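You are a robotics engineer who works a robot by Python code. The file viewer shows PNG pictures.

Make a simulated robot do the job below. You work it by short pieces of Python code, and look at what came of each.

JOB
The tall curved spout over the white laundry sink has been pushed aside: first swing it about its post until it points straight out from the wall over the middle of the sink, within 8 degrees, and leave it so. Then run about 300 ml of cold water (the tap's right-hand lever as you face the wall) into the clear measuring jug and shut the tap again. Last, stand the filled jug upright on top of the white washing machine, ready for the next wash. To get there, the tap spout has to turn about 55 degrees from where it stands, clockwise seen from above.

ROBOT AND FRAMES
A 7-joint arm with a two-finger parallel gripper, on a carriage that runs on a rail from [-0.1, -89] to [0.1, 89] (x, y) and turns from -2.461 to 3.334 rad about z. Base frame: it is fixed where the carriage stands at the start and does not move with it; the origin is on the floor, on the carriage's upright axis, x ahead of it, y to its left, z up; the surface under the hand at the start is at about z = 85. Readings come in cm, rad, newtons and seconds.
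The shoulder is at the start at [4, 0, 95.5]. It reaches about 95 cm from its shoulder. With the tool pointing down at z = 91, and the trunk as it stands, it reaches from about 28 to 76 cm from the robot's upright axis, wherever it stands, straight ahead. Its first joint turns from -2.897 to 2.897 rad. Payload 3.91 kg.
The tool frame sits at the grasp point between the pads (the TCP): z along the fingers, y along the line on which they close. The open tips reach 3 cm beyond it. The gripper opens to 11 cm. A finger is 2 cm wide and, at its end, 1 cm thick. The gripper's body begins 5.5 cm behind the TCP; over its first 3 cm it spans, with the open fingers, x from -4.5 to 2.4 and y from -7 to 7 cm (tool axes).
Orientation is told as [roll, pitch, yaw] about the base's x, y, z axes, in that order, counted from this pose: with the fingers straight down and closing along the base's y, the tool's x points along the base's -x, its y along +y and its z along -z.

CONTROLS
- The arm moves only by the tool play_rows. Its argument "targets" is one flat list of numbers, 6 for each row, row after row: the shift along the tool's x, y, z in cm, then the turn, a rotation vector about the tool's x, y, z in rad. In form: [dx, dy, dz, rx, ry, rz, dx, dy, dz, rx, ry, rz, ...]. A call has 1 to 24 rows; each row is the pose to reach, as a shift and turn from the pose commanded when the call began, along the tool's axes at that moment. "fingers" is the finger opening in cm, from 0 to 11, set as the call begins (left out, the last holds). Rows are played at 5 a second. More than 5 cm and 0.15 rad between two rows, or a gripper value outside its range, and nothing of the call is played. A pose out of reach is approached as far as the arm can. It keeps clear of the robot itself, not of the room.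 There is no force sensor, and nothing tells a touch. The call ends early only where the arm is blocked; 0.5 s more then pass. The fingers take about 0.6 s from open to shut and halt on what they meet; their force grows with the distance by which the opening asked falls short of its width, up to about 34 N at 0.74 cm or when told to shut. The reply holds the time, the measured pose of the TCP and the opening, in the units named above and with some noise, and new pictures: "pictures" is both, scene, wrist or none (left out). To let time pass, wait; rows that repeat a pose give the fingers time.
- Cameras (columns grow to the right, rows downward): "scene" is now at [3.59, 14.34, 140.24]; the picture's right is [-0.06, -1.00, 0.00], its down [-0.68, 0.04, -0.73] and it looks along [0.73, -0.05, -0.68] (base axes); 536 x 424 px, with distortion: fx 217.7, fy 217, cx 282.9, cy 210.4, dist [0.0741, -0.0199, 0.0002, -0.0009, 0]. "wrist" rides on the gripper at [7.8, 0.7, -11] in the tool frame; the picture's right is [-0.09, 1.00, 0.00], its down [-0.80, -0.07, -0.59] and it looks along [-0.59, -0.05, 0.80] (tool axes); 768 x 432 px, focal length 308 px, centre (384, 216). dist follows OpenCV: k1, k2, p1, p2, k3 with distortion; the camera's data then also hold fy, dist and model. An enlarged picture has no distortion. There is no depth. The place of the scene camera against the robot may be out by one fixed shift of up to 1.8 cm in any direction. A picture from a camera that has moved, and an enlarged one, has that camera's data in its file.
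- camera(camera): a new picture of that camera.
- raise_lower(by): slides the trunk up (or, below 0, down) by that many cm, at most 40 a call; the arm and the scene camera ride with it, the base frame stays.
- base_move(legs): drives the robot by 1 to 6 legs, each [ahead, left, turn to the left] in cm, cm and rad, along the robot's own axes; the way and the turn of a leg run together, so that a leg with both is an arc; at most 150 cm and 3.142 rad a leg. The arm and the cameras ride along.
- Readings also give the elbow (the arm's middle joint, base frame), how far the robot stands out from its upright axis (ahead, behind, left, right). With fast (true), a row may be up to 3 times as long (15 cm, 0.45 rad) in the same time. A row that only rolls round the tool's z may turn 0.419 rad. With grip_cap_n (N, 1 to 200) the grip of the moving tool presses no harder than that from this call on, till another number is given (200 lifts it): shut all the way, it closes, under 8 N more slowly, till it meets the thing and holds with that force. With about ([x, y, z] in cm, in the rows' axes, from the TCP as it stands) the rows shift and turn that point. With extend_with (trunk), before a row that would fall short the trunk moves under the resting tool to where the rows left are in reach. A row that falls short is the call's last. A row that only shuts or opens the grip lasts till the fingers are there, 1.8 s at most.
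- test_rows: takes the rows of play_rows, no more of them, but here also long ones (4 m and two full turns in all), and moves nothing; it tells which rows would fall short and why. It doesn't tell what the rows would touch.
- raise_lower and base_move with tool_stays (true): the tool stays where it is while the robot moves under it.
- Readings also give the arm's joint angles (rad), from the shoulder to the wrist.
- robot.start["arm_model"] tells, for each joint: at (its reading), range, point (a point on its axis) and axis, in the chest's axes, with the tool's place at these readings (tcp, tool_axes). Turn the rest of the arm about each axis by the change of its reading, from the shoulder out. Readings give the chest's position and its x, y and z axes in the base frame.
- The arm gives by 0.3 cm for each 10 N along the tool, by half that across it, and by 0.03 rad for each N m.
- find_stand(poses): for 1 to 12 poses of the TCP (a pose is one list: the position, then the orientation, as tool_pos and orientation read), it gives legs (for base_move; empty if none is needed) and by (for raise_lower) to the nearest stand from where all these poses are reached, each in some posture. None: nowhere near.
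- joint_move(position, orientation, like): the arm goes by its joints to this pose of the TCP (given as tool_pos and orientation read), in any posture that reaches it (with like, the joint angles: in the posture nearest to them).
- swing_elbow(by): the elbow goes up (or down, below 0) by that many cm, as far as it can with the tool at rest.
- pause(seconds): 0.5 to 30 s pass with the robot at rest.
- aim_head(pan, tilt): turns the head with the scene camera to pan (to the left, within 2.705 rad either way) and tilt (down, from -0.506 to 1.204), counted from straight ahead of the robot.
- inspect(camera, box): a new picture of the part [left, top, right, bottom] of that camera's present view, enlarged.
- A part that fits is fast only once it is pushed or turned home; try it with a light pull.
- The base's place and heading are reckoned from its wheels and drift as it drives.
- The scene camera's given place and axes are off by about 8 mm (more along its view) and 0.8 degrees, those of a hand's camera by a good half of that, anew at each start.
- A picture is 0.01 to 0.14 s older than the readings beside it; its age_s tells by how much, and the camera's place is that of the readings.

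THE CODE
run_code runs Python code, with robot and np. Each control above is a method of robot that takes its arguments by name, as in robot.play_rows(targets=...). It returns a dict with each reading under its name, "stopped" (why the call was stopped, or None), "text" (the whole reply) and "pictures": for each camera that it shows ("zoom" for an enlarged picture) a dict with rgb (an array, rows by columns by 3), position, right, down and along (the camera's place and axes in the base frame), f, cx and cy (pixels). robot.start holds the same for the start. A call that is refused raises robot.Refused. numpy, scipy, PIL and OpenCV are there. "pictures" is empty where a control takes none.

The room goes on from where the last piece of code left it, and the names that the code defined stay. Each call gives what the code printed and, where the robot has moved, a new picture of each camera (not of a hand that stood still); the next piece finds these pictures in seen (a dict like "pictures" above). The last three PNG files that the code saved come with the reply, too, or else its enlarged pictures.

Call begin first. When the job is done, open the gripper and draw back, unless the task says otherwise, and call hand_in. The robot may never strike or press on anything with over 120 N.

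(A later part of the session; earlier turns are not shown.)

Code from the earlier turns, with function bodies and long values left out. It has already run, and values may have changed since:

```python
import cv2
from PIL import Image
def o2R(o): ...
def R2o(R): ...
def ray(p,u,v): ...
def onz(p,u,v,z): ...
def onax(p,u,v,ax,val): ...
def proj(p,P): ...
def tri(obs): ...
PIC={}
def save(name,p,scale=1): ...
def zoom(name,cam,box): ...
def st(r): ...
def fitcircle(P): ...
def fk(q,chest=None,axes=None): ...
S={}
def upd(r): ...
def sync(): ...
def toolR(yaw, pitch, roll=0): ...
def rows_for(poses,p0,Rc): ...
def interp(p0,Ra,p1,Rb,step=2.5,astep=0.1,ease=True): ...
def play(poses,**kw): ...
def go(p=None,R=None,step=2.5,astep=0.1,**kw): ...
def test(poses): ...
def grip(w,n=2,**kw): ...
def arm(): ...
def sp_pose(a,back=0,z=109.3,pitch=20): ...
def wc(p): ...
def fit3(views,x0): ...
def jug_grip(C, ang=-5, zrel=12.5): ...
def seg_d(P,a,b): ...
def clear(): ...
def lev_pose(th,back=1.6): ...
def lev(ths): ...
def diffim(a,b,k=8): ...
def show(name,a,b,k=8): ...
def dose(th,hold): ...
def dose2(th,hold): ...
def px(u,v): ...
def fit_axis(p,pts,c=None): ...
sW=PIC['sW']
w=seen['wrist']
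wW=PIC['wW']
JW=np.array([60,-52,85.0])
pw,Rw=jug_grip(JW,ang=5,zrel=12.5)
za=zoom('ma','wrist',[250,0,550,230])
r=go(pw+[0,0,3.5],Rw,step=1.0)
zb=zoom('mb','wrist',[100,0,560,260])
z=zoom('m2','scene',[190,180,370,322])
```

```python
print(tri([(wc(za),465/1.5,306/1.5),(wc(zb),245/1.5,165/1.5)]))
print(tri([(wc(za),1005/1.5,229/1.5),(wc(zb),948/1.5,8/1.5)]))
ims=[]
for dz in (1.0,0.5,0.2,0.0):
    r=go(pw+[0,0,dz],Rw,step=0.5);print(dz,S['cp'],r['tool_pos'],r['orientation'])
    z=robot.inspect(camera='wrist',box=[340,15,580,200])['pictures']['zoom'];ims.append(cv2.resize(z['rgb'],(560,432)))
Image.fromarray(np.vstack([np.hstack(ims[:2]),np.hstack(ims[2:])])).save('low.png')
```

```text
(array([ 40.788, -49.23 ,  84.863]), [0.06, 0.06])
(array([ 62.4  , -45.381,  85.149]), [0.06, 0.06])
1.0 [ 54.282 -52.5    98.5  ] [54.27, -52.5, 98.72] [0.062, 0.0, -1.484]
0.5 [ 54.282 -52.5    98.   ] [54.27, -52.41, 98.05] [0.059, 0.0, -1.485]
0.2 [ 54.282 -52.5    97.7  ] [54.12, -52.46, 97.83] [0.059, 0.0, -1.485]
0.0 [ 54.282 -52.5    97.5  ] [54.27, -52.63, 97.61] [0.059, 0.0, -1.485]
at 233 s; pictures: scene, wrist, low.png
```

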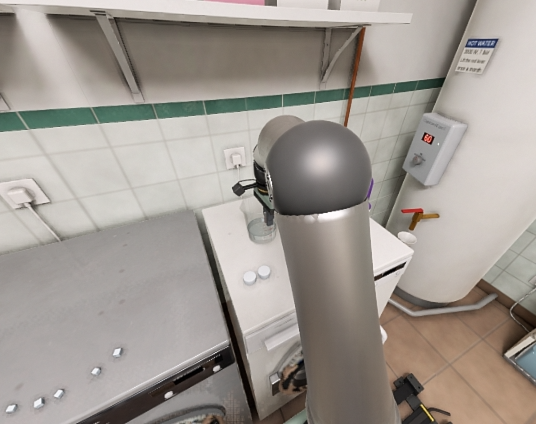

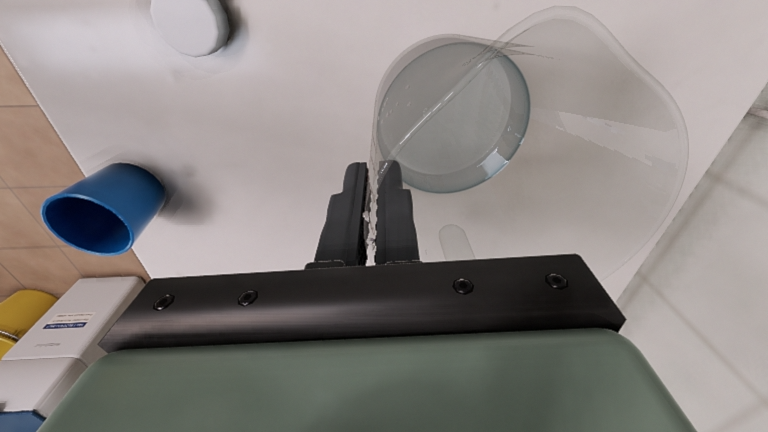

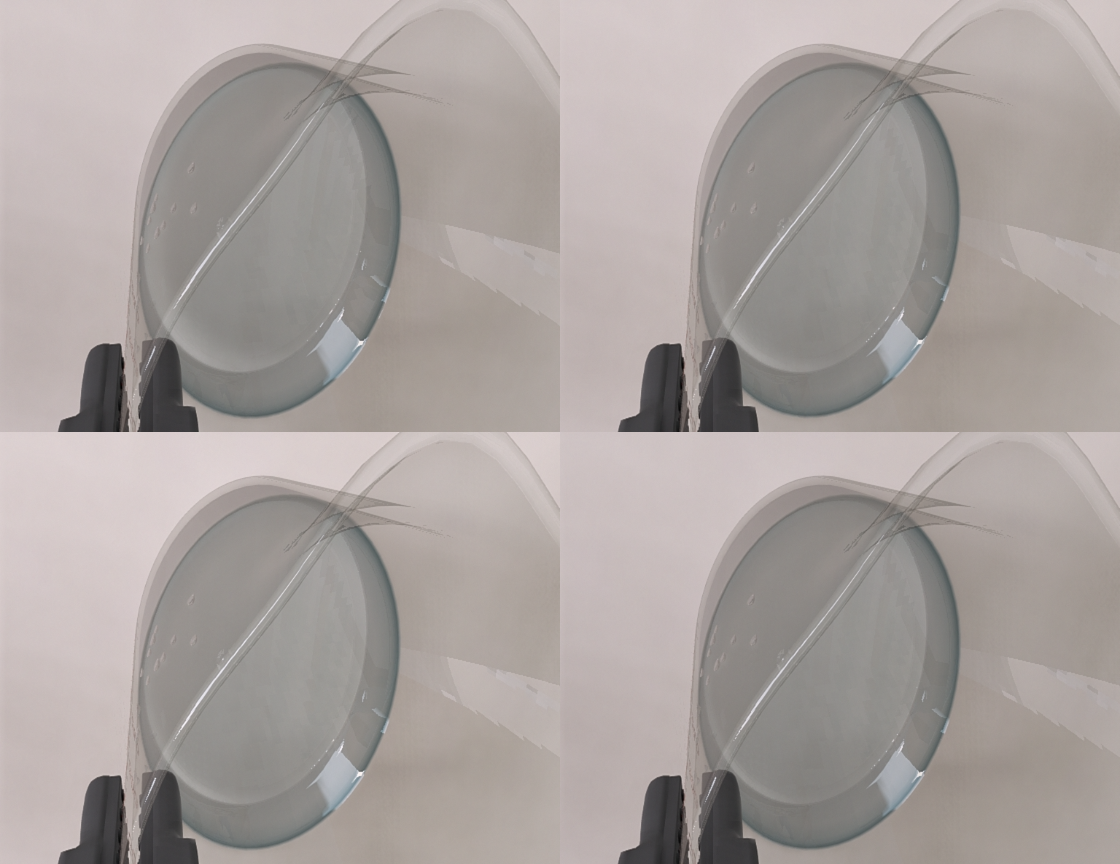

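```python
ims=[]
for dz in (-0.15,-0.3):
    r=go(pw+[0,0,dz],Rw,step=0.5);print(dz,S['cp'],r['tool_pos'],r['orientation'])
    z=robot.inspect(camera='wrist',box=[340,15,580,200])['pictures']['zoom'];ims.append(cv2.resize(z['rgb'],(560,432)))
Image.fromarray(np.hstack(ims)).save('low.png')
```

```text
-0.15 [ 54.282 -52.5    97.35 ] [54.23, -52.46, 97.49] [0.063, -0.001, -1.486]
-0.3 [ 54.282 -52.5    97.2  ] [54.18, -52.42, 97.45] [0.066, -0.003, -1.485]
at 234 s; pictures: scene, wrist, low.png
```

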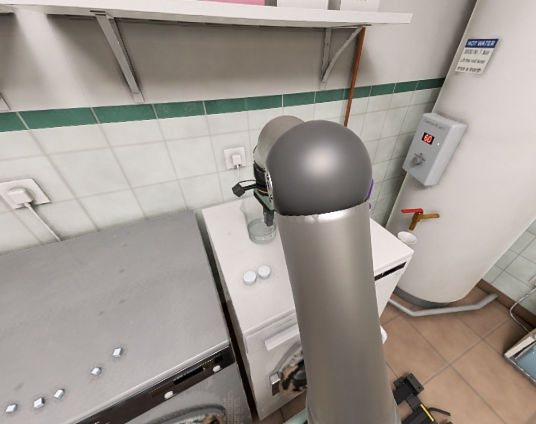

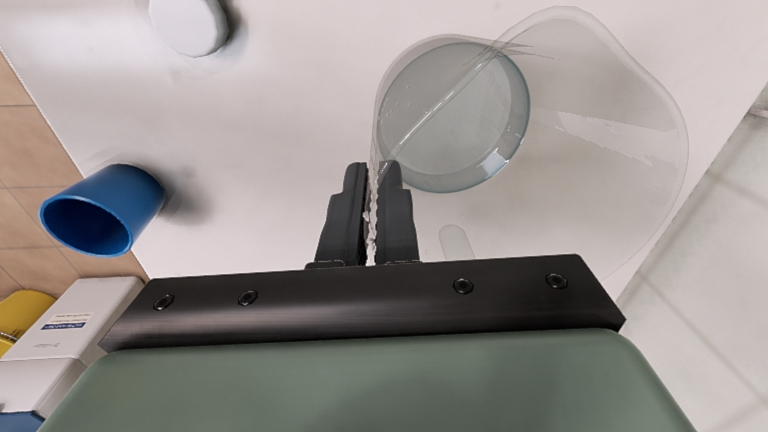

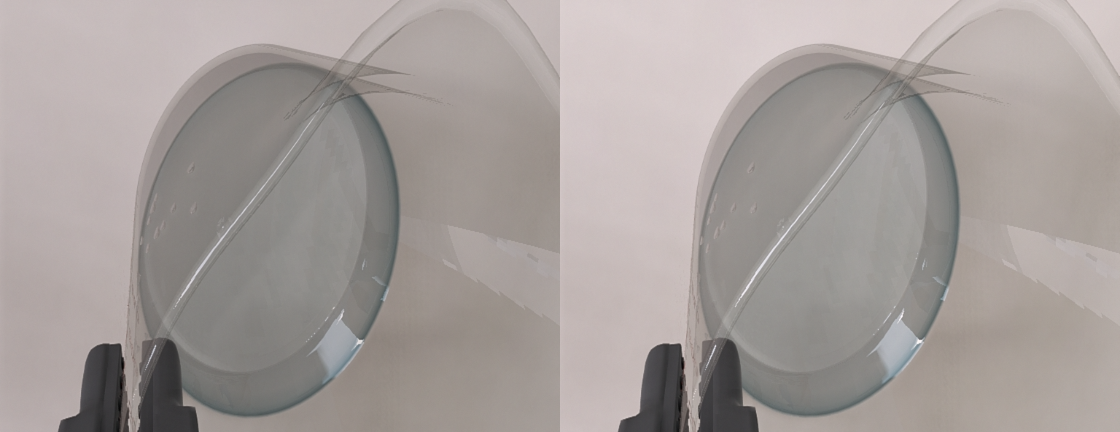

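```python
r=grip(3.6,n=6);st(r)
save('rel2',robot.camera(camera='wrist')['pictures']['wrist'])
r=go(S['cp']-S['cR'][:,2]*10,step=1.3);st(r)
r=go([38,-45,118],step=2.5,fingers=11,grip_cap_n=200);st(r)
upd(robot.pause(seconds=2))
p=robot.camera(camera='scene')['pictures']['scene'];c=proj(p,[60,-52,92]);print(c)
z=zoom('f1','scene',[c[0]-42,c[1]-33,c[0]+42,c[1]+33]);save('f1',z,2)
```

```text
t 235.6 pos [54.09, -52.37, 97.38] ori [0.056, 0.001, -1.486] open 3.55 stop None
  q [-0.035, 0.342, -0.267, 1.693, 0.122, 1.068, 1.201] elbow [20.37, -43.77, 130.16] base [0.11, -43.05, -0.016] trunk [-40.0, 19.0]
t 238.2 pos [53.57, -52.48, 107.27] ori [0.056, 0.001, -1.486] open 3.55 stop None
  q [-0.042, 0.265, -0.278, 1.517, 0.094, 1.316, 1.227] elbow [17.29, -43.9, 131.07] base [0.11, -43.05, -0.016] trunk [-40.0, 19.0]
t 241.1 pos [38.15, -44.89, 118.04] ori [0.056, 0.001, -1.486] open 10.94 stop None
  q [-0.162, -0.176, -0.168, 1.714, -0.023, 1.546, 1.468] elbow [0.93, -44.12, 133.73] base [0.11, -43.04, -0.016] trunk [-40.0, 19.0]
[259.741 219.995]
at 243 s; pictures: scene, wrist, rel2.png, f1.png
```

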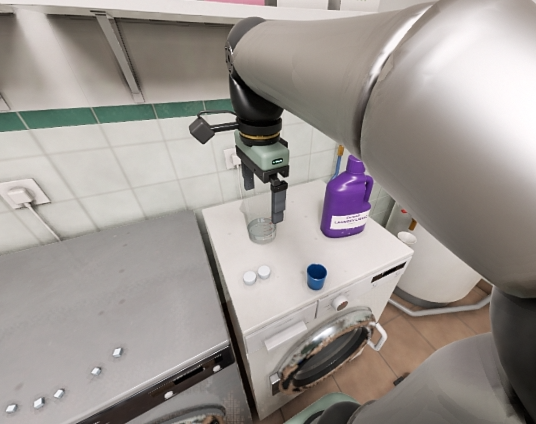

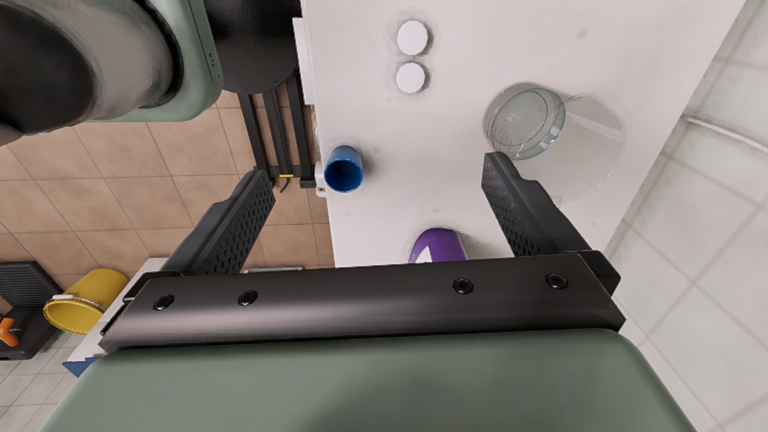

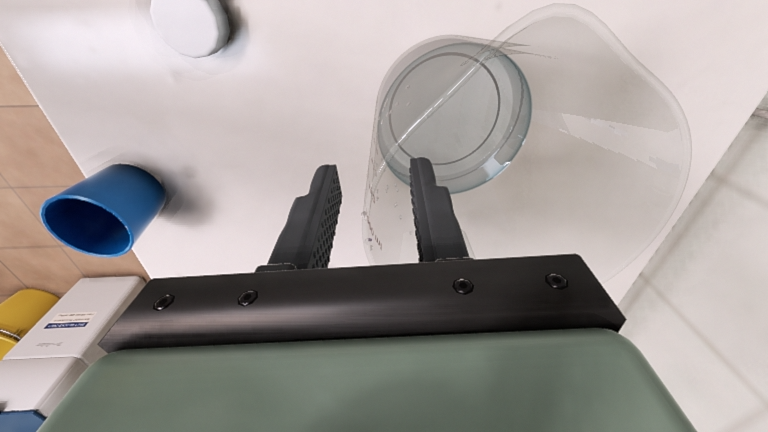

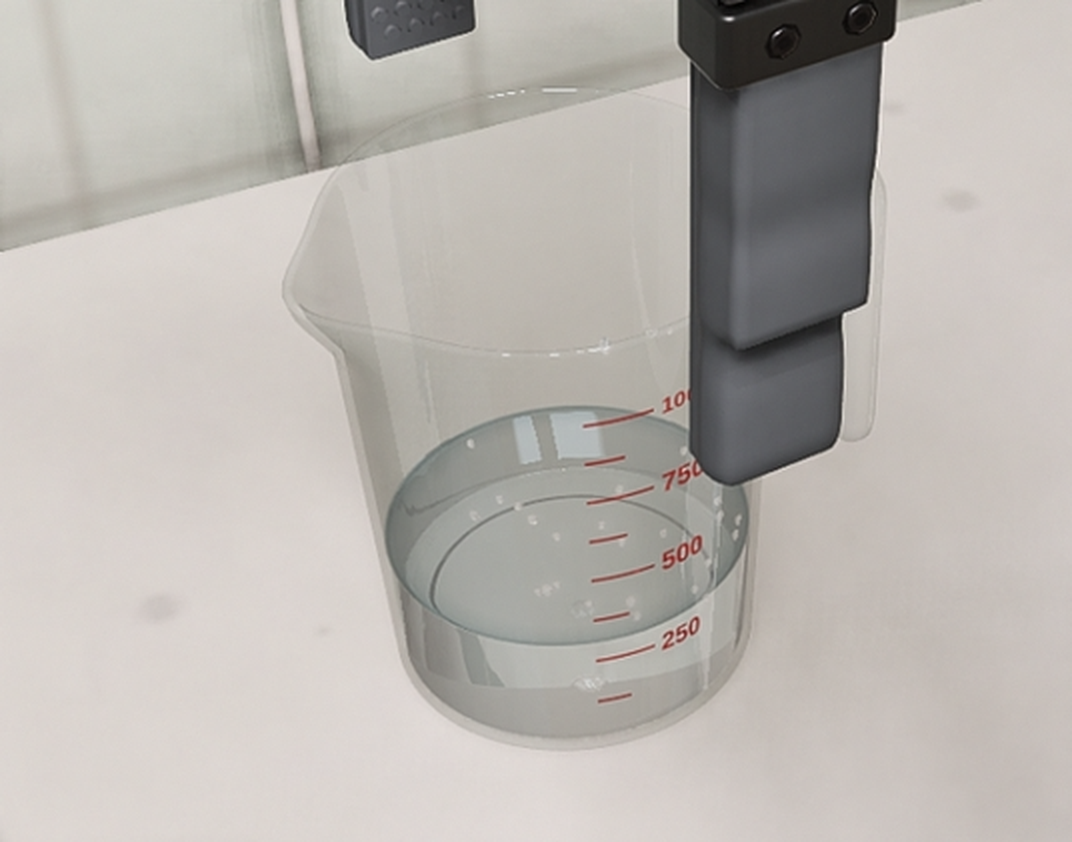

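```python
r=robot.aim_head(pan=0.8,tilt=0.45);p=r['pictures']['scene']
c=proj(p,[76,64.8,100]);z=zoom('f2','scene',[c[0]-45,c[1]-36,c[0]+45,c[1]+36]);save('f2',z,2)
print('nozzle pred',proj(z,[64.0,64.8,106.35])*2,'Rtip pred',proj(z,[83.6,57.2,99.4])*2,'Ltip pred',proj(z,[83.6,72.1,99.4])*2)
```

```text
nozzle pred [333.794 354.759] Rtip pred [773.215 433.051] Ltip pred [560.978 357.022]
at 245 s; pictures: scene, wrist, f2.png
```

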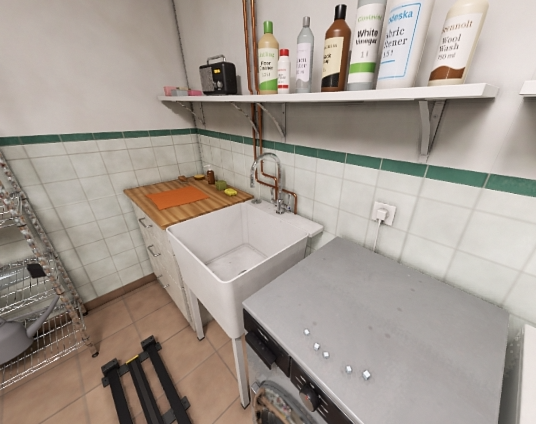

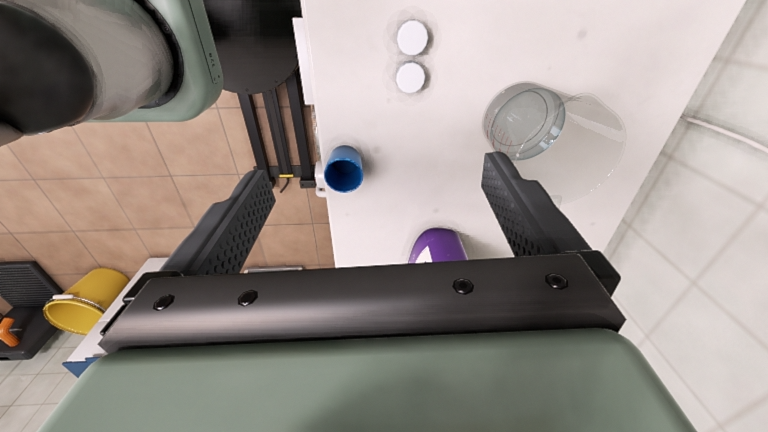

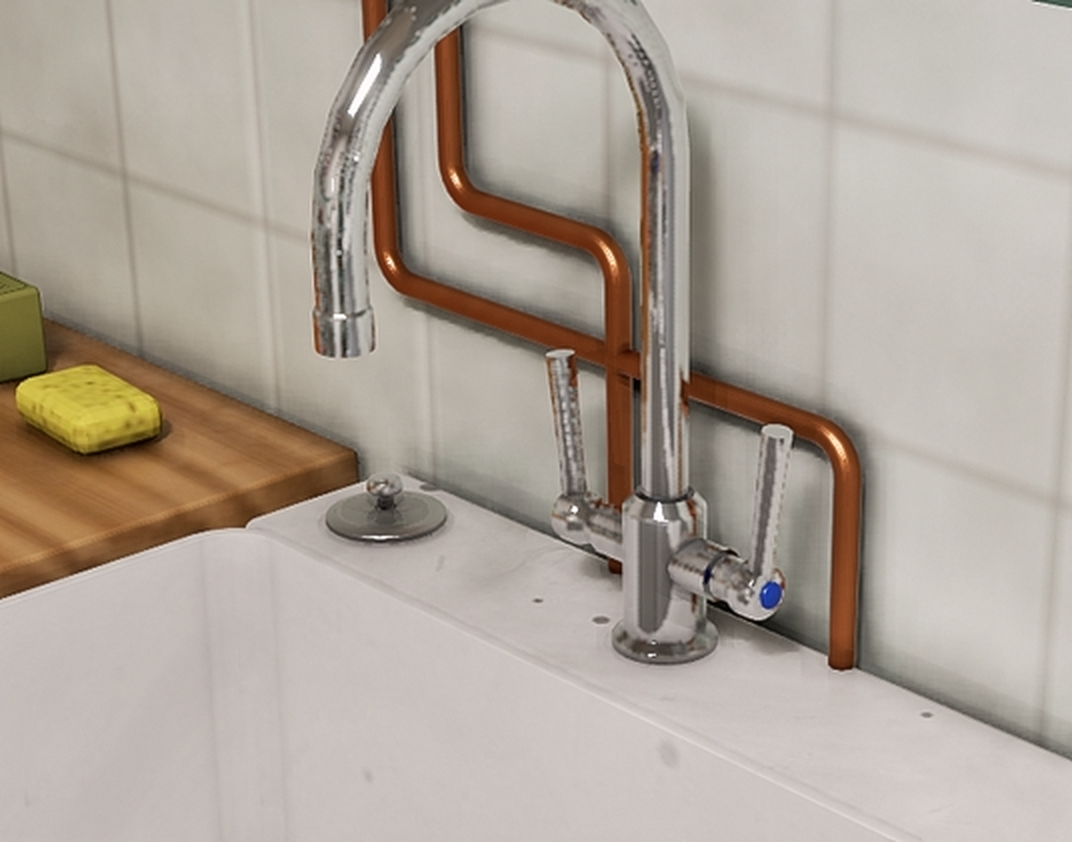

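Request:
hand_in()

```text
Handed in.
```

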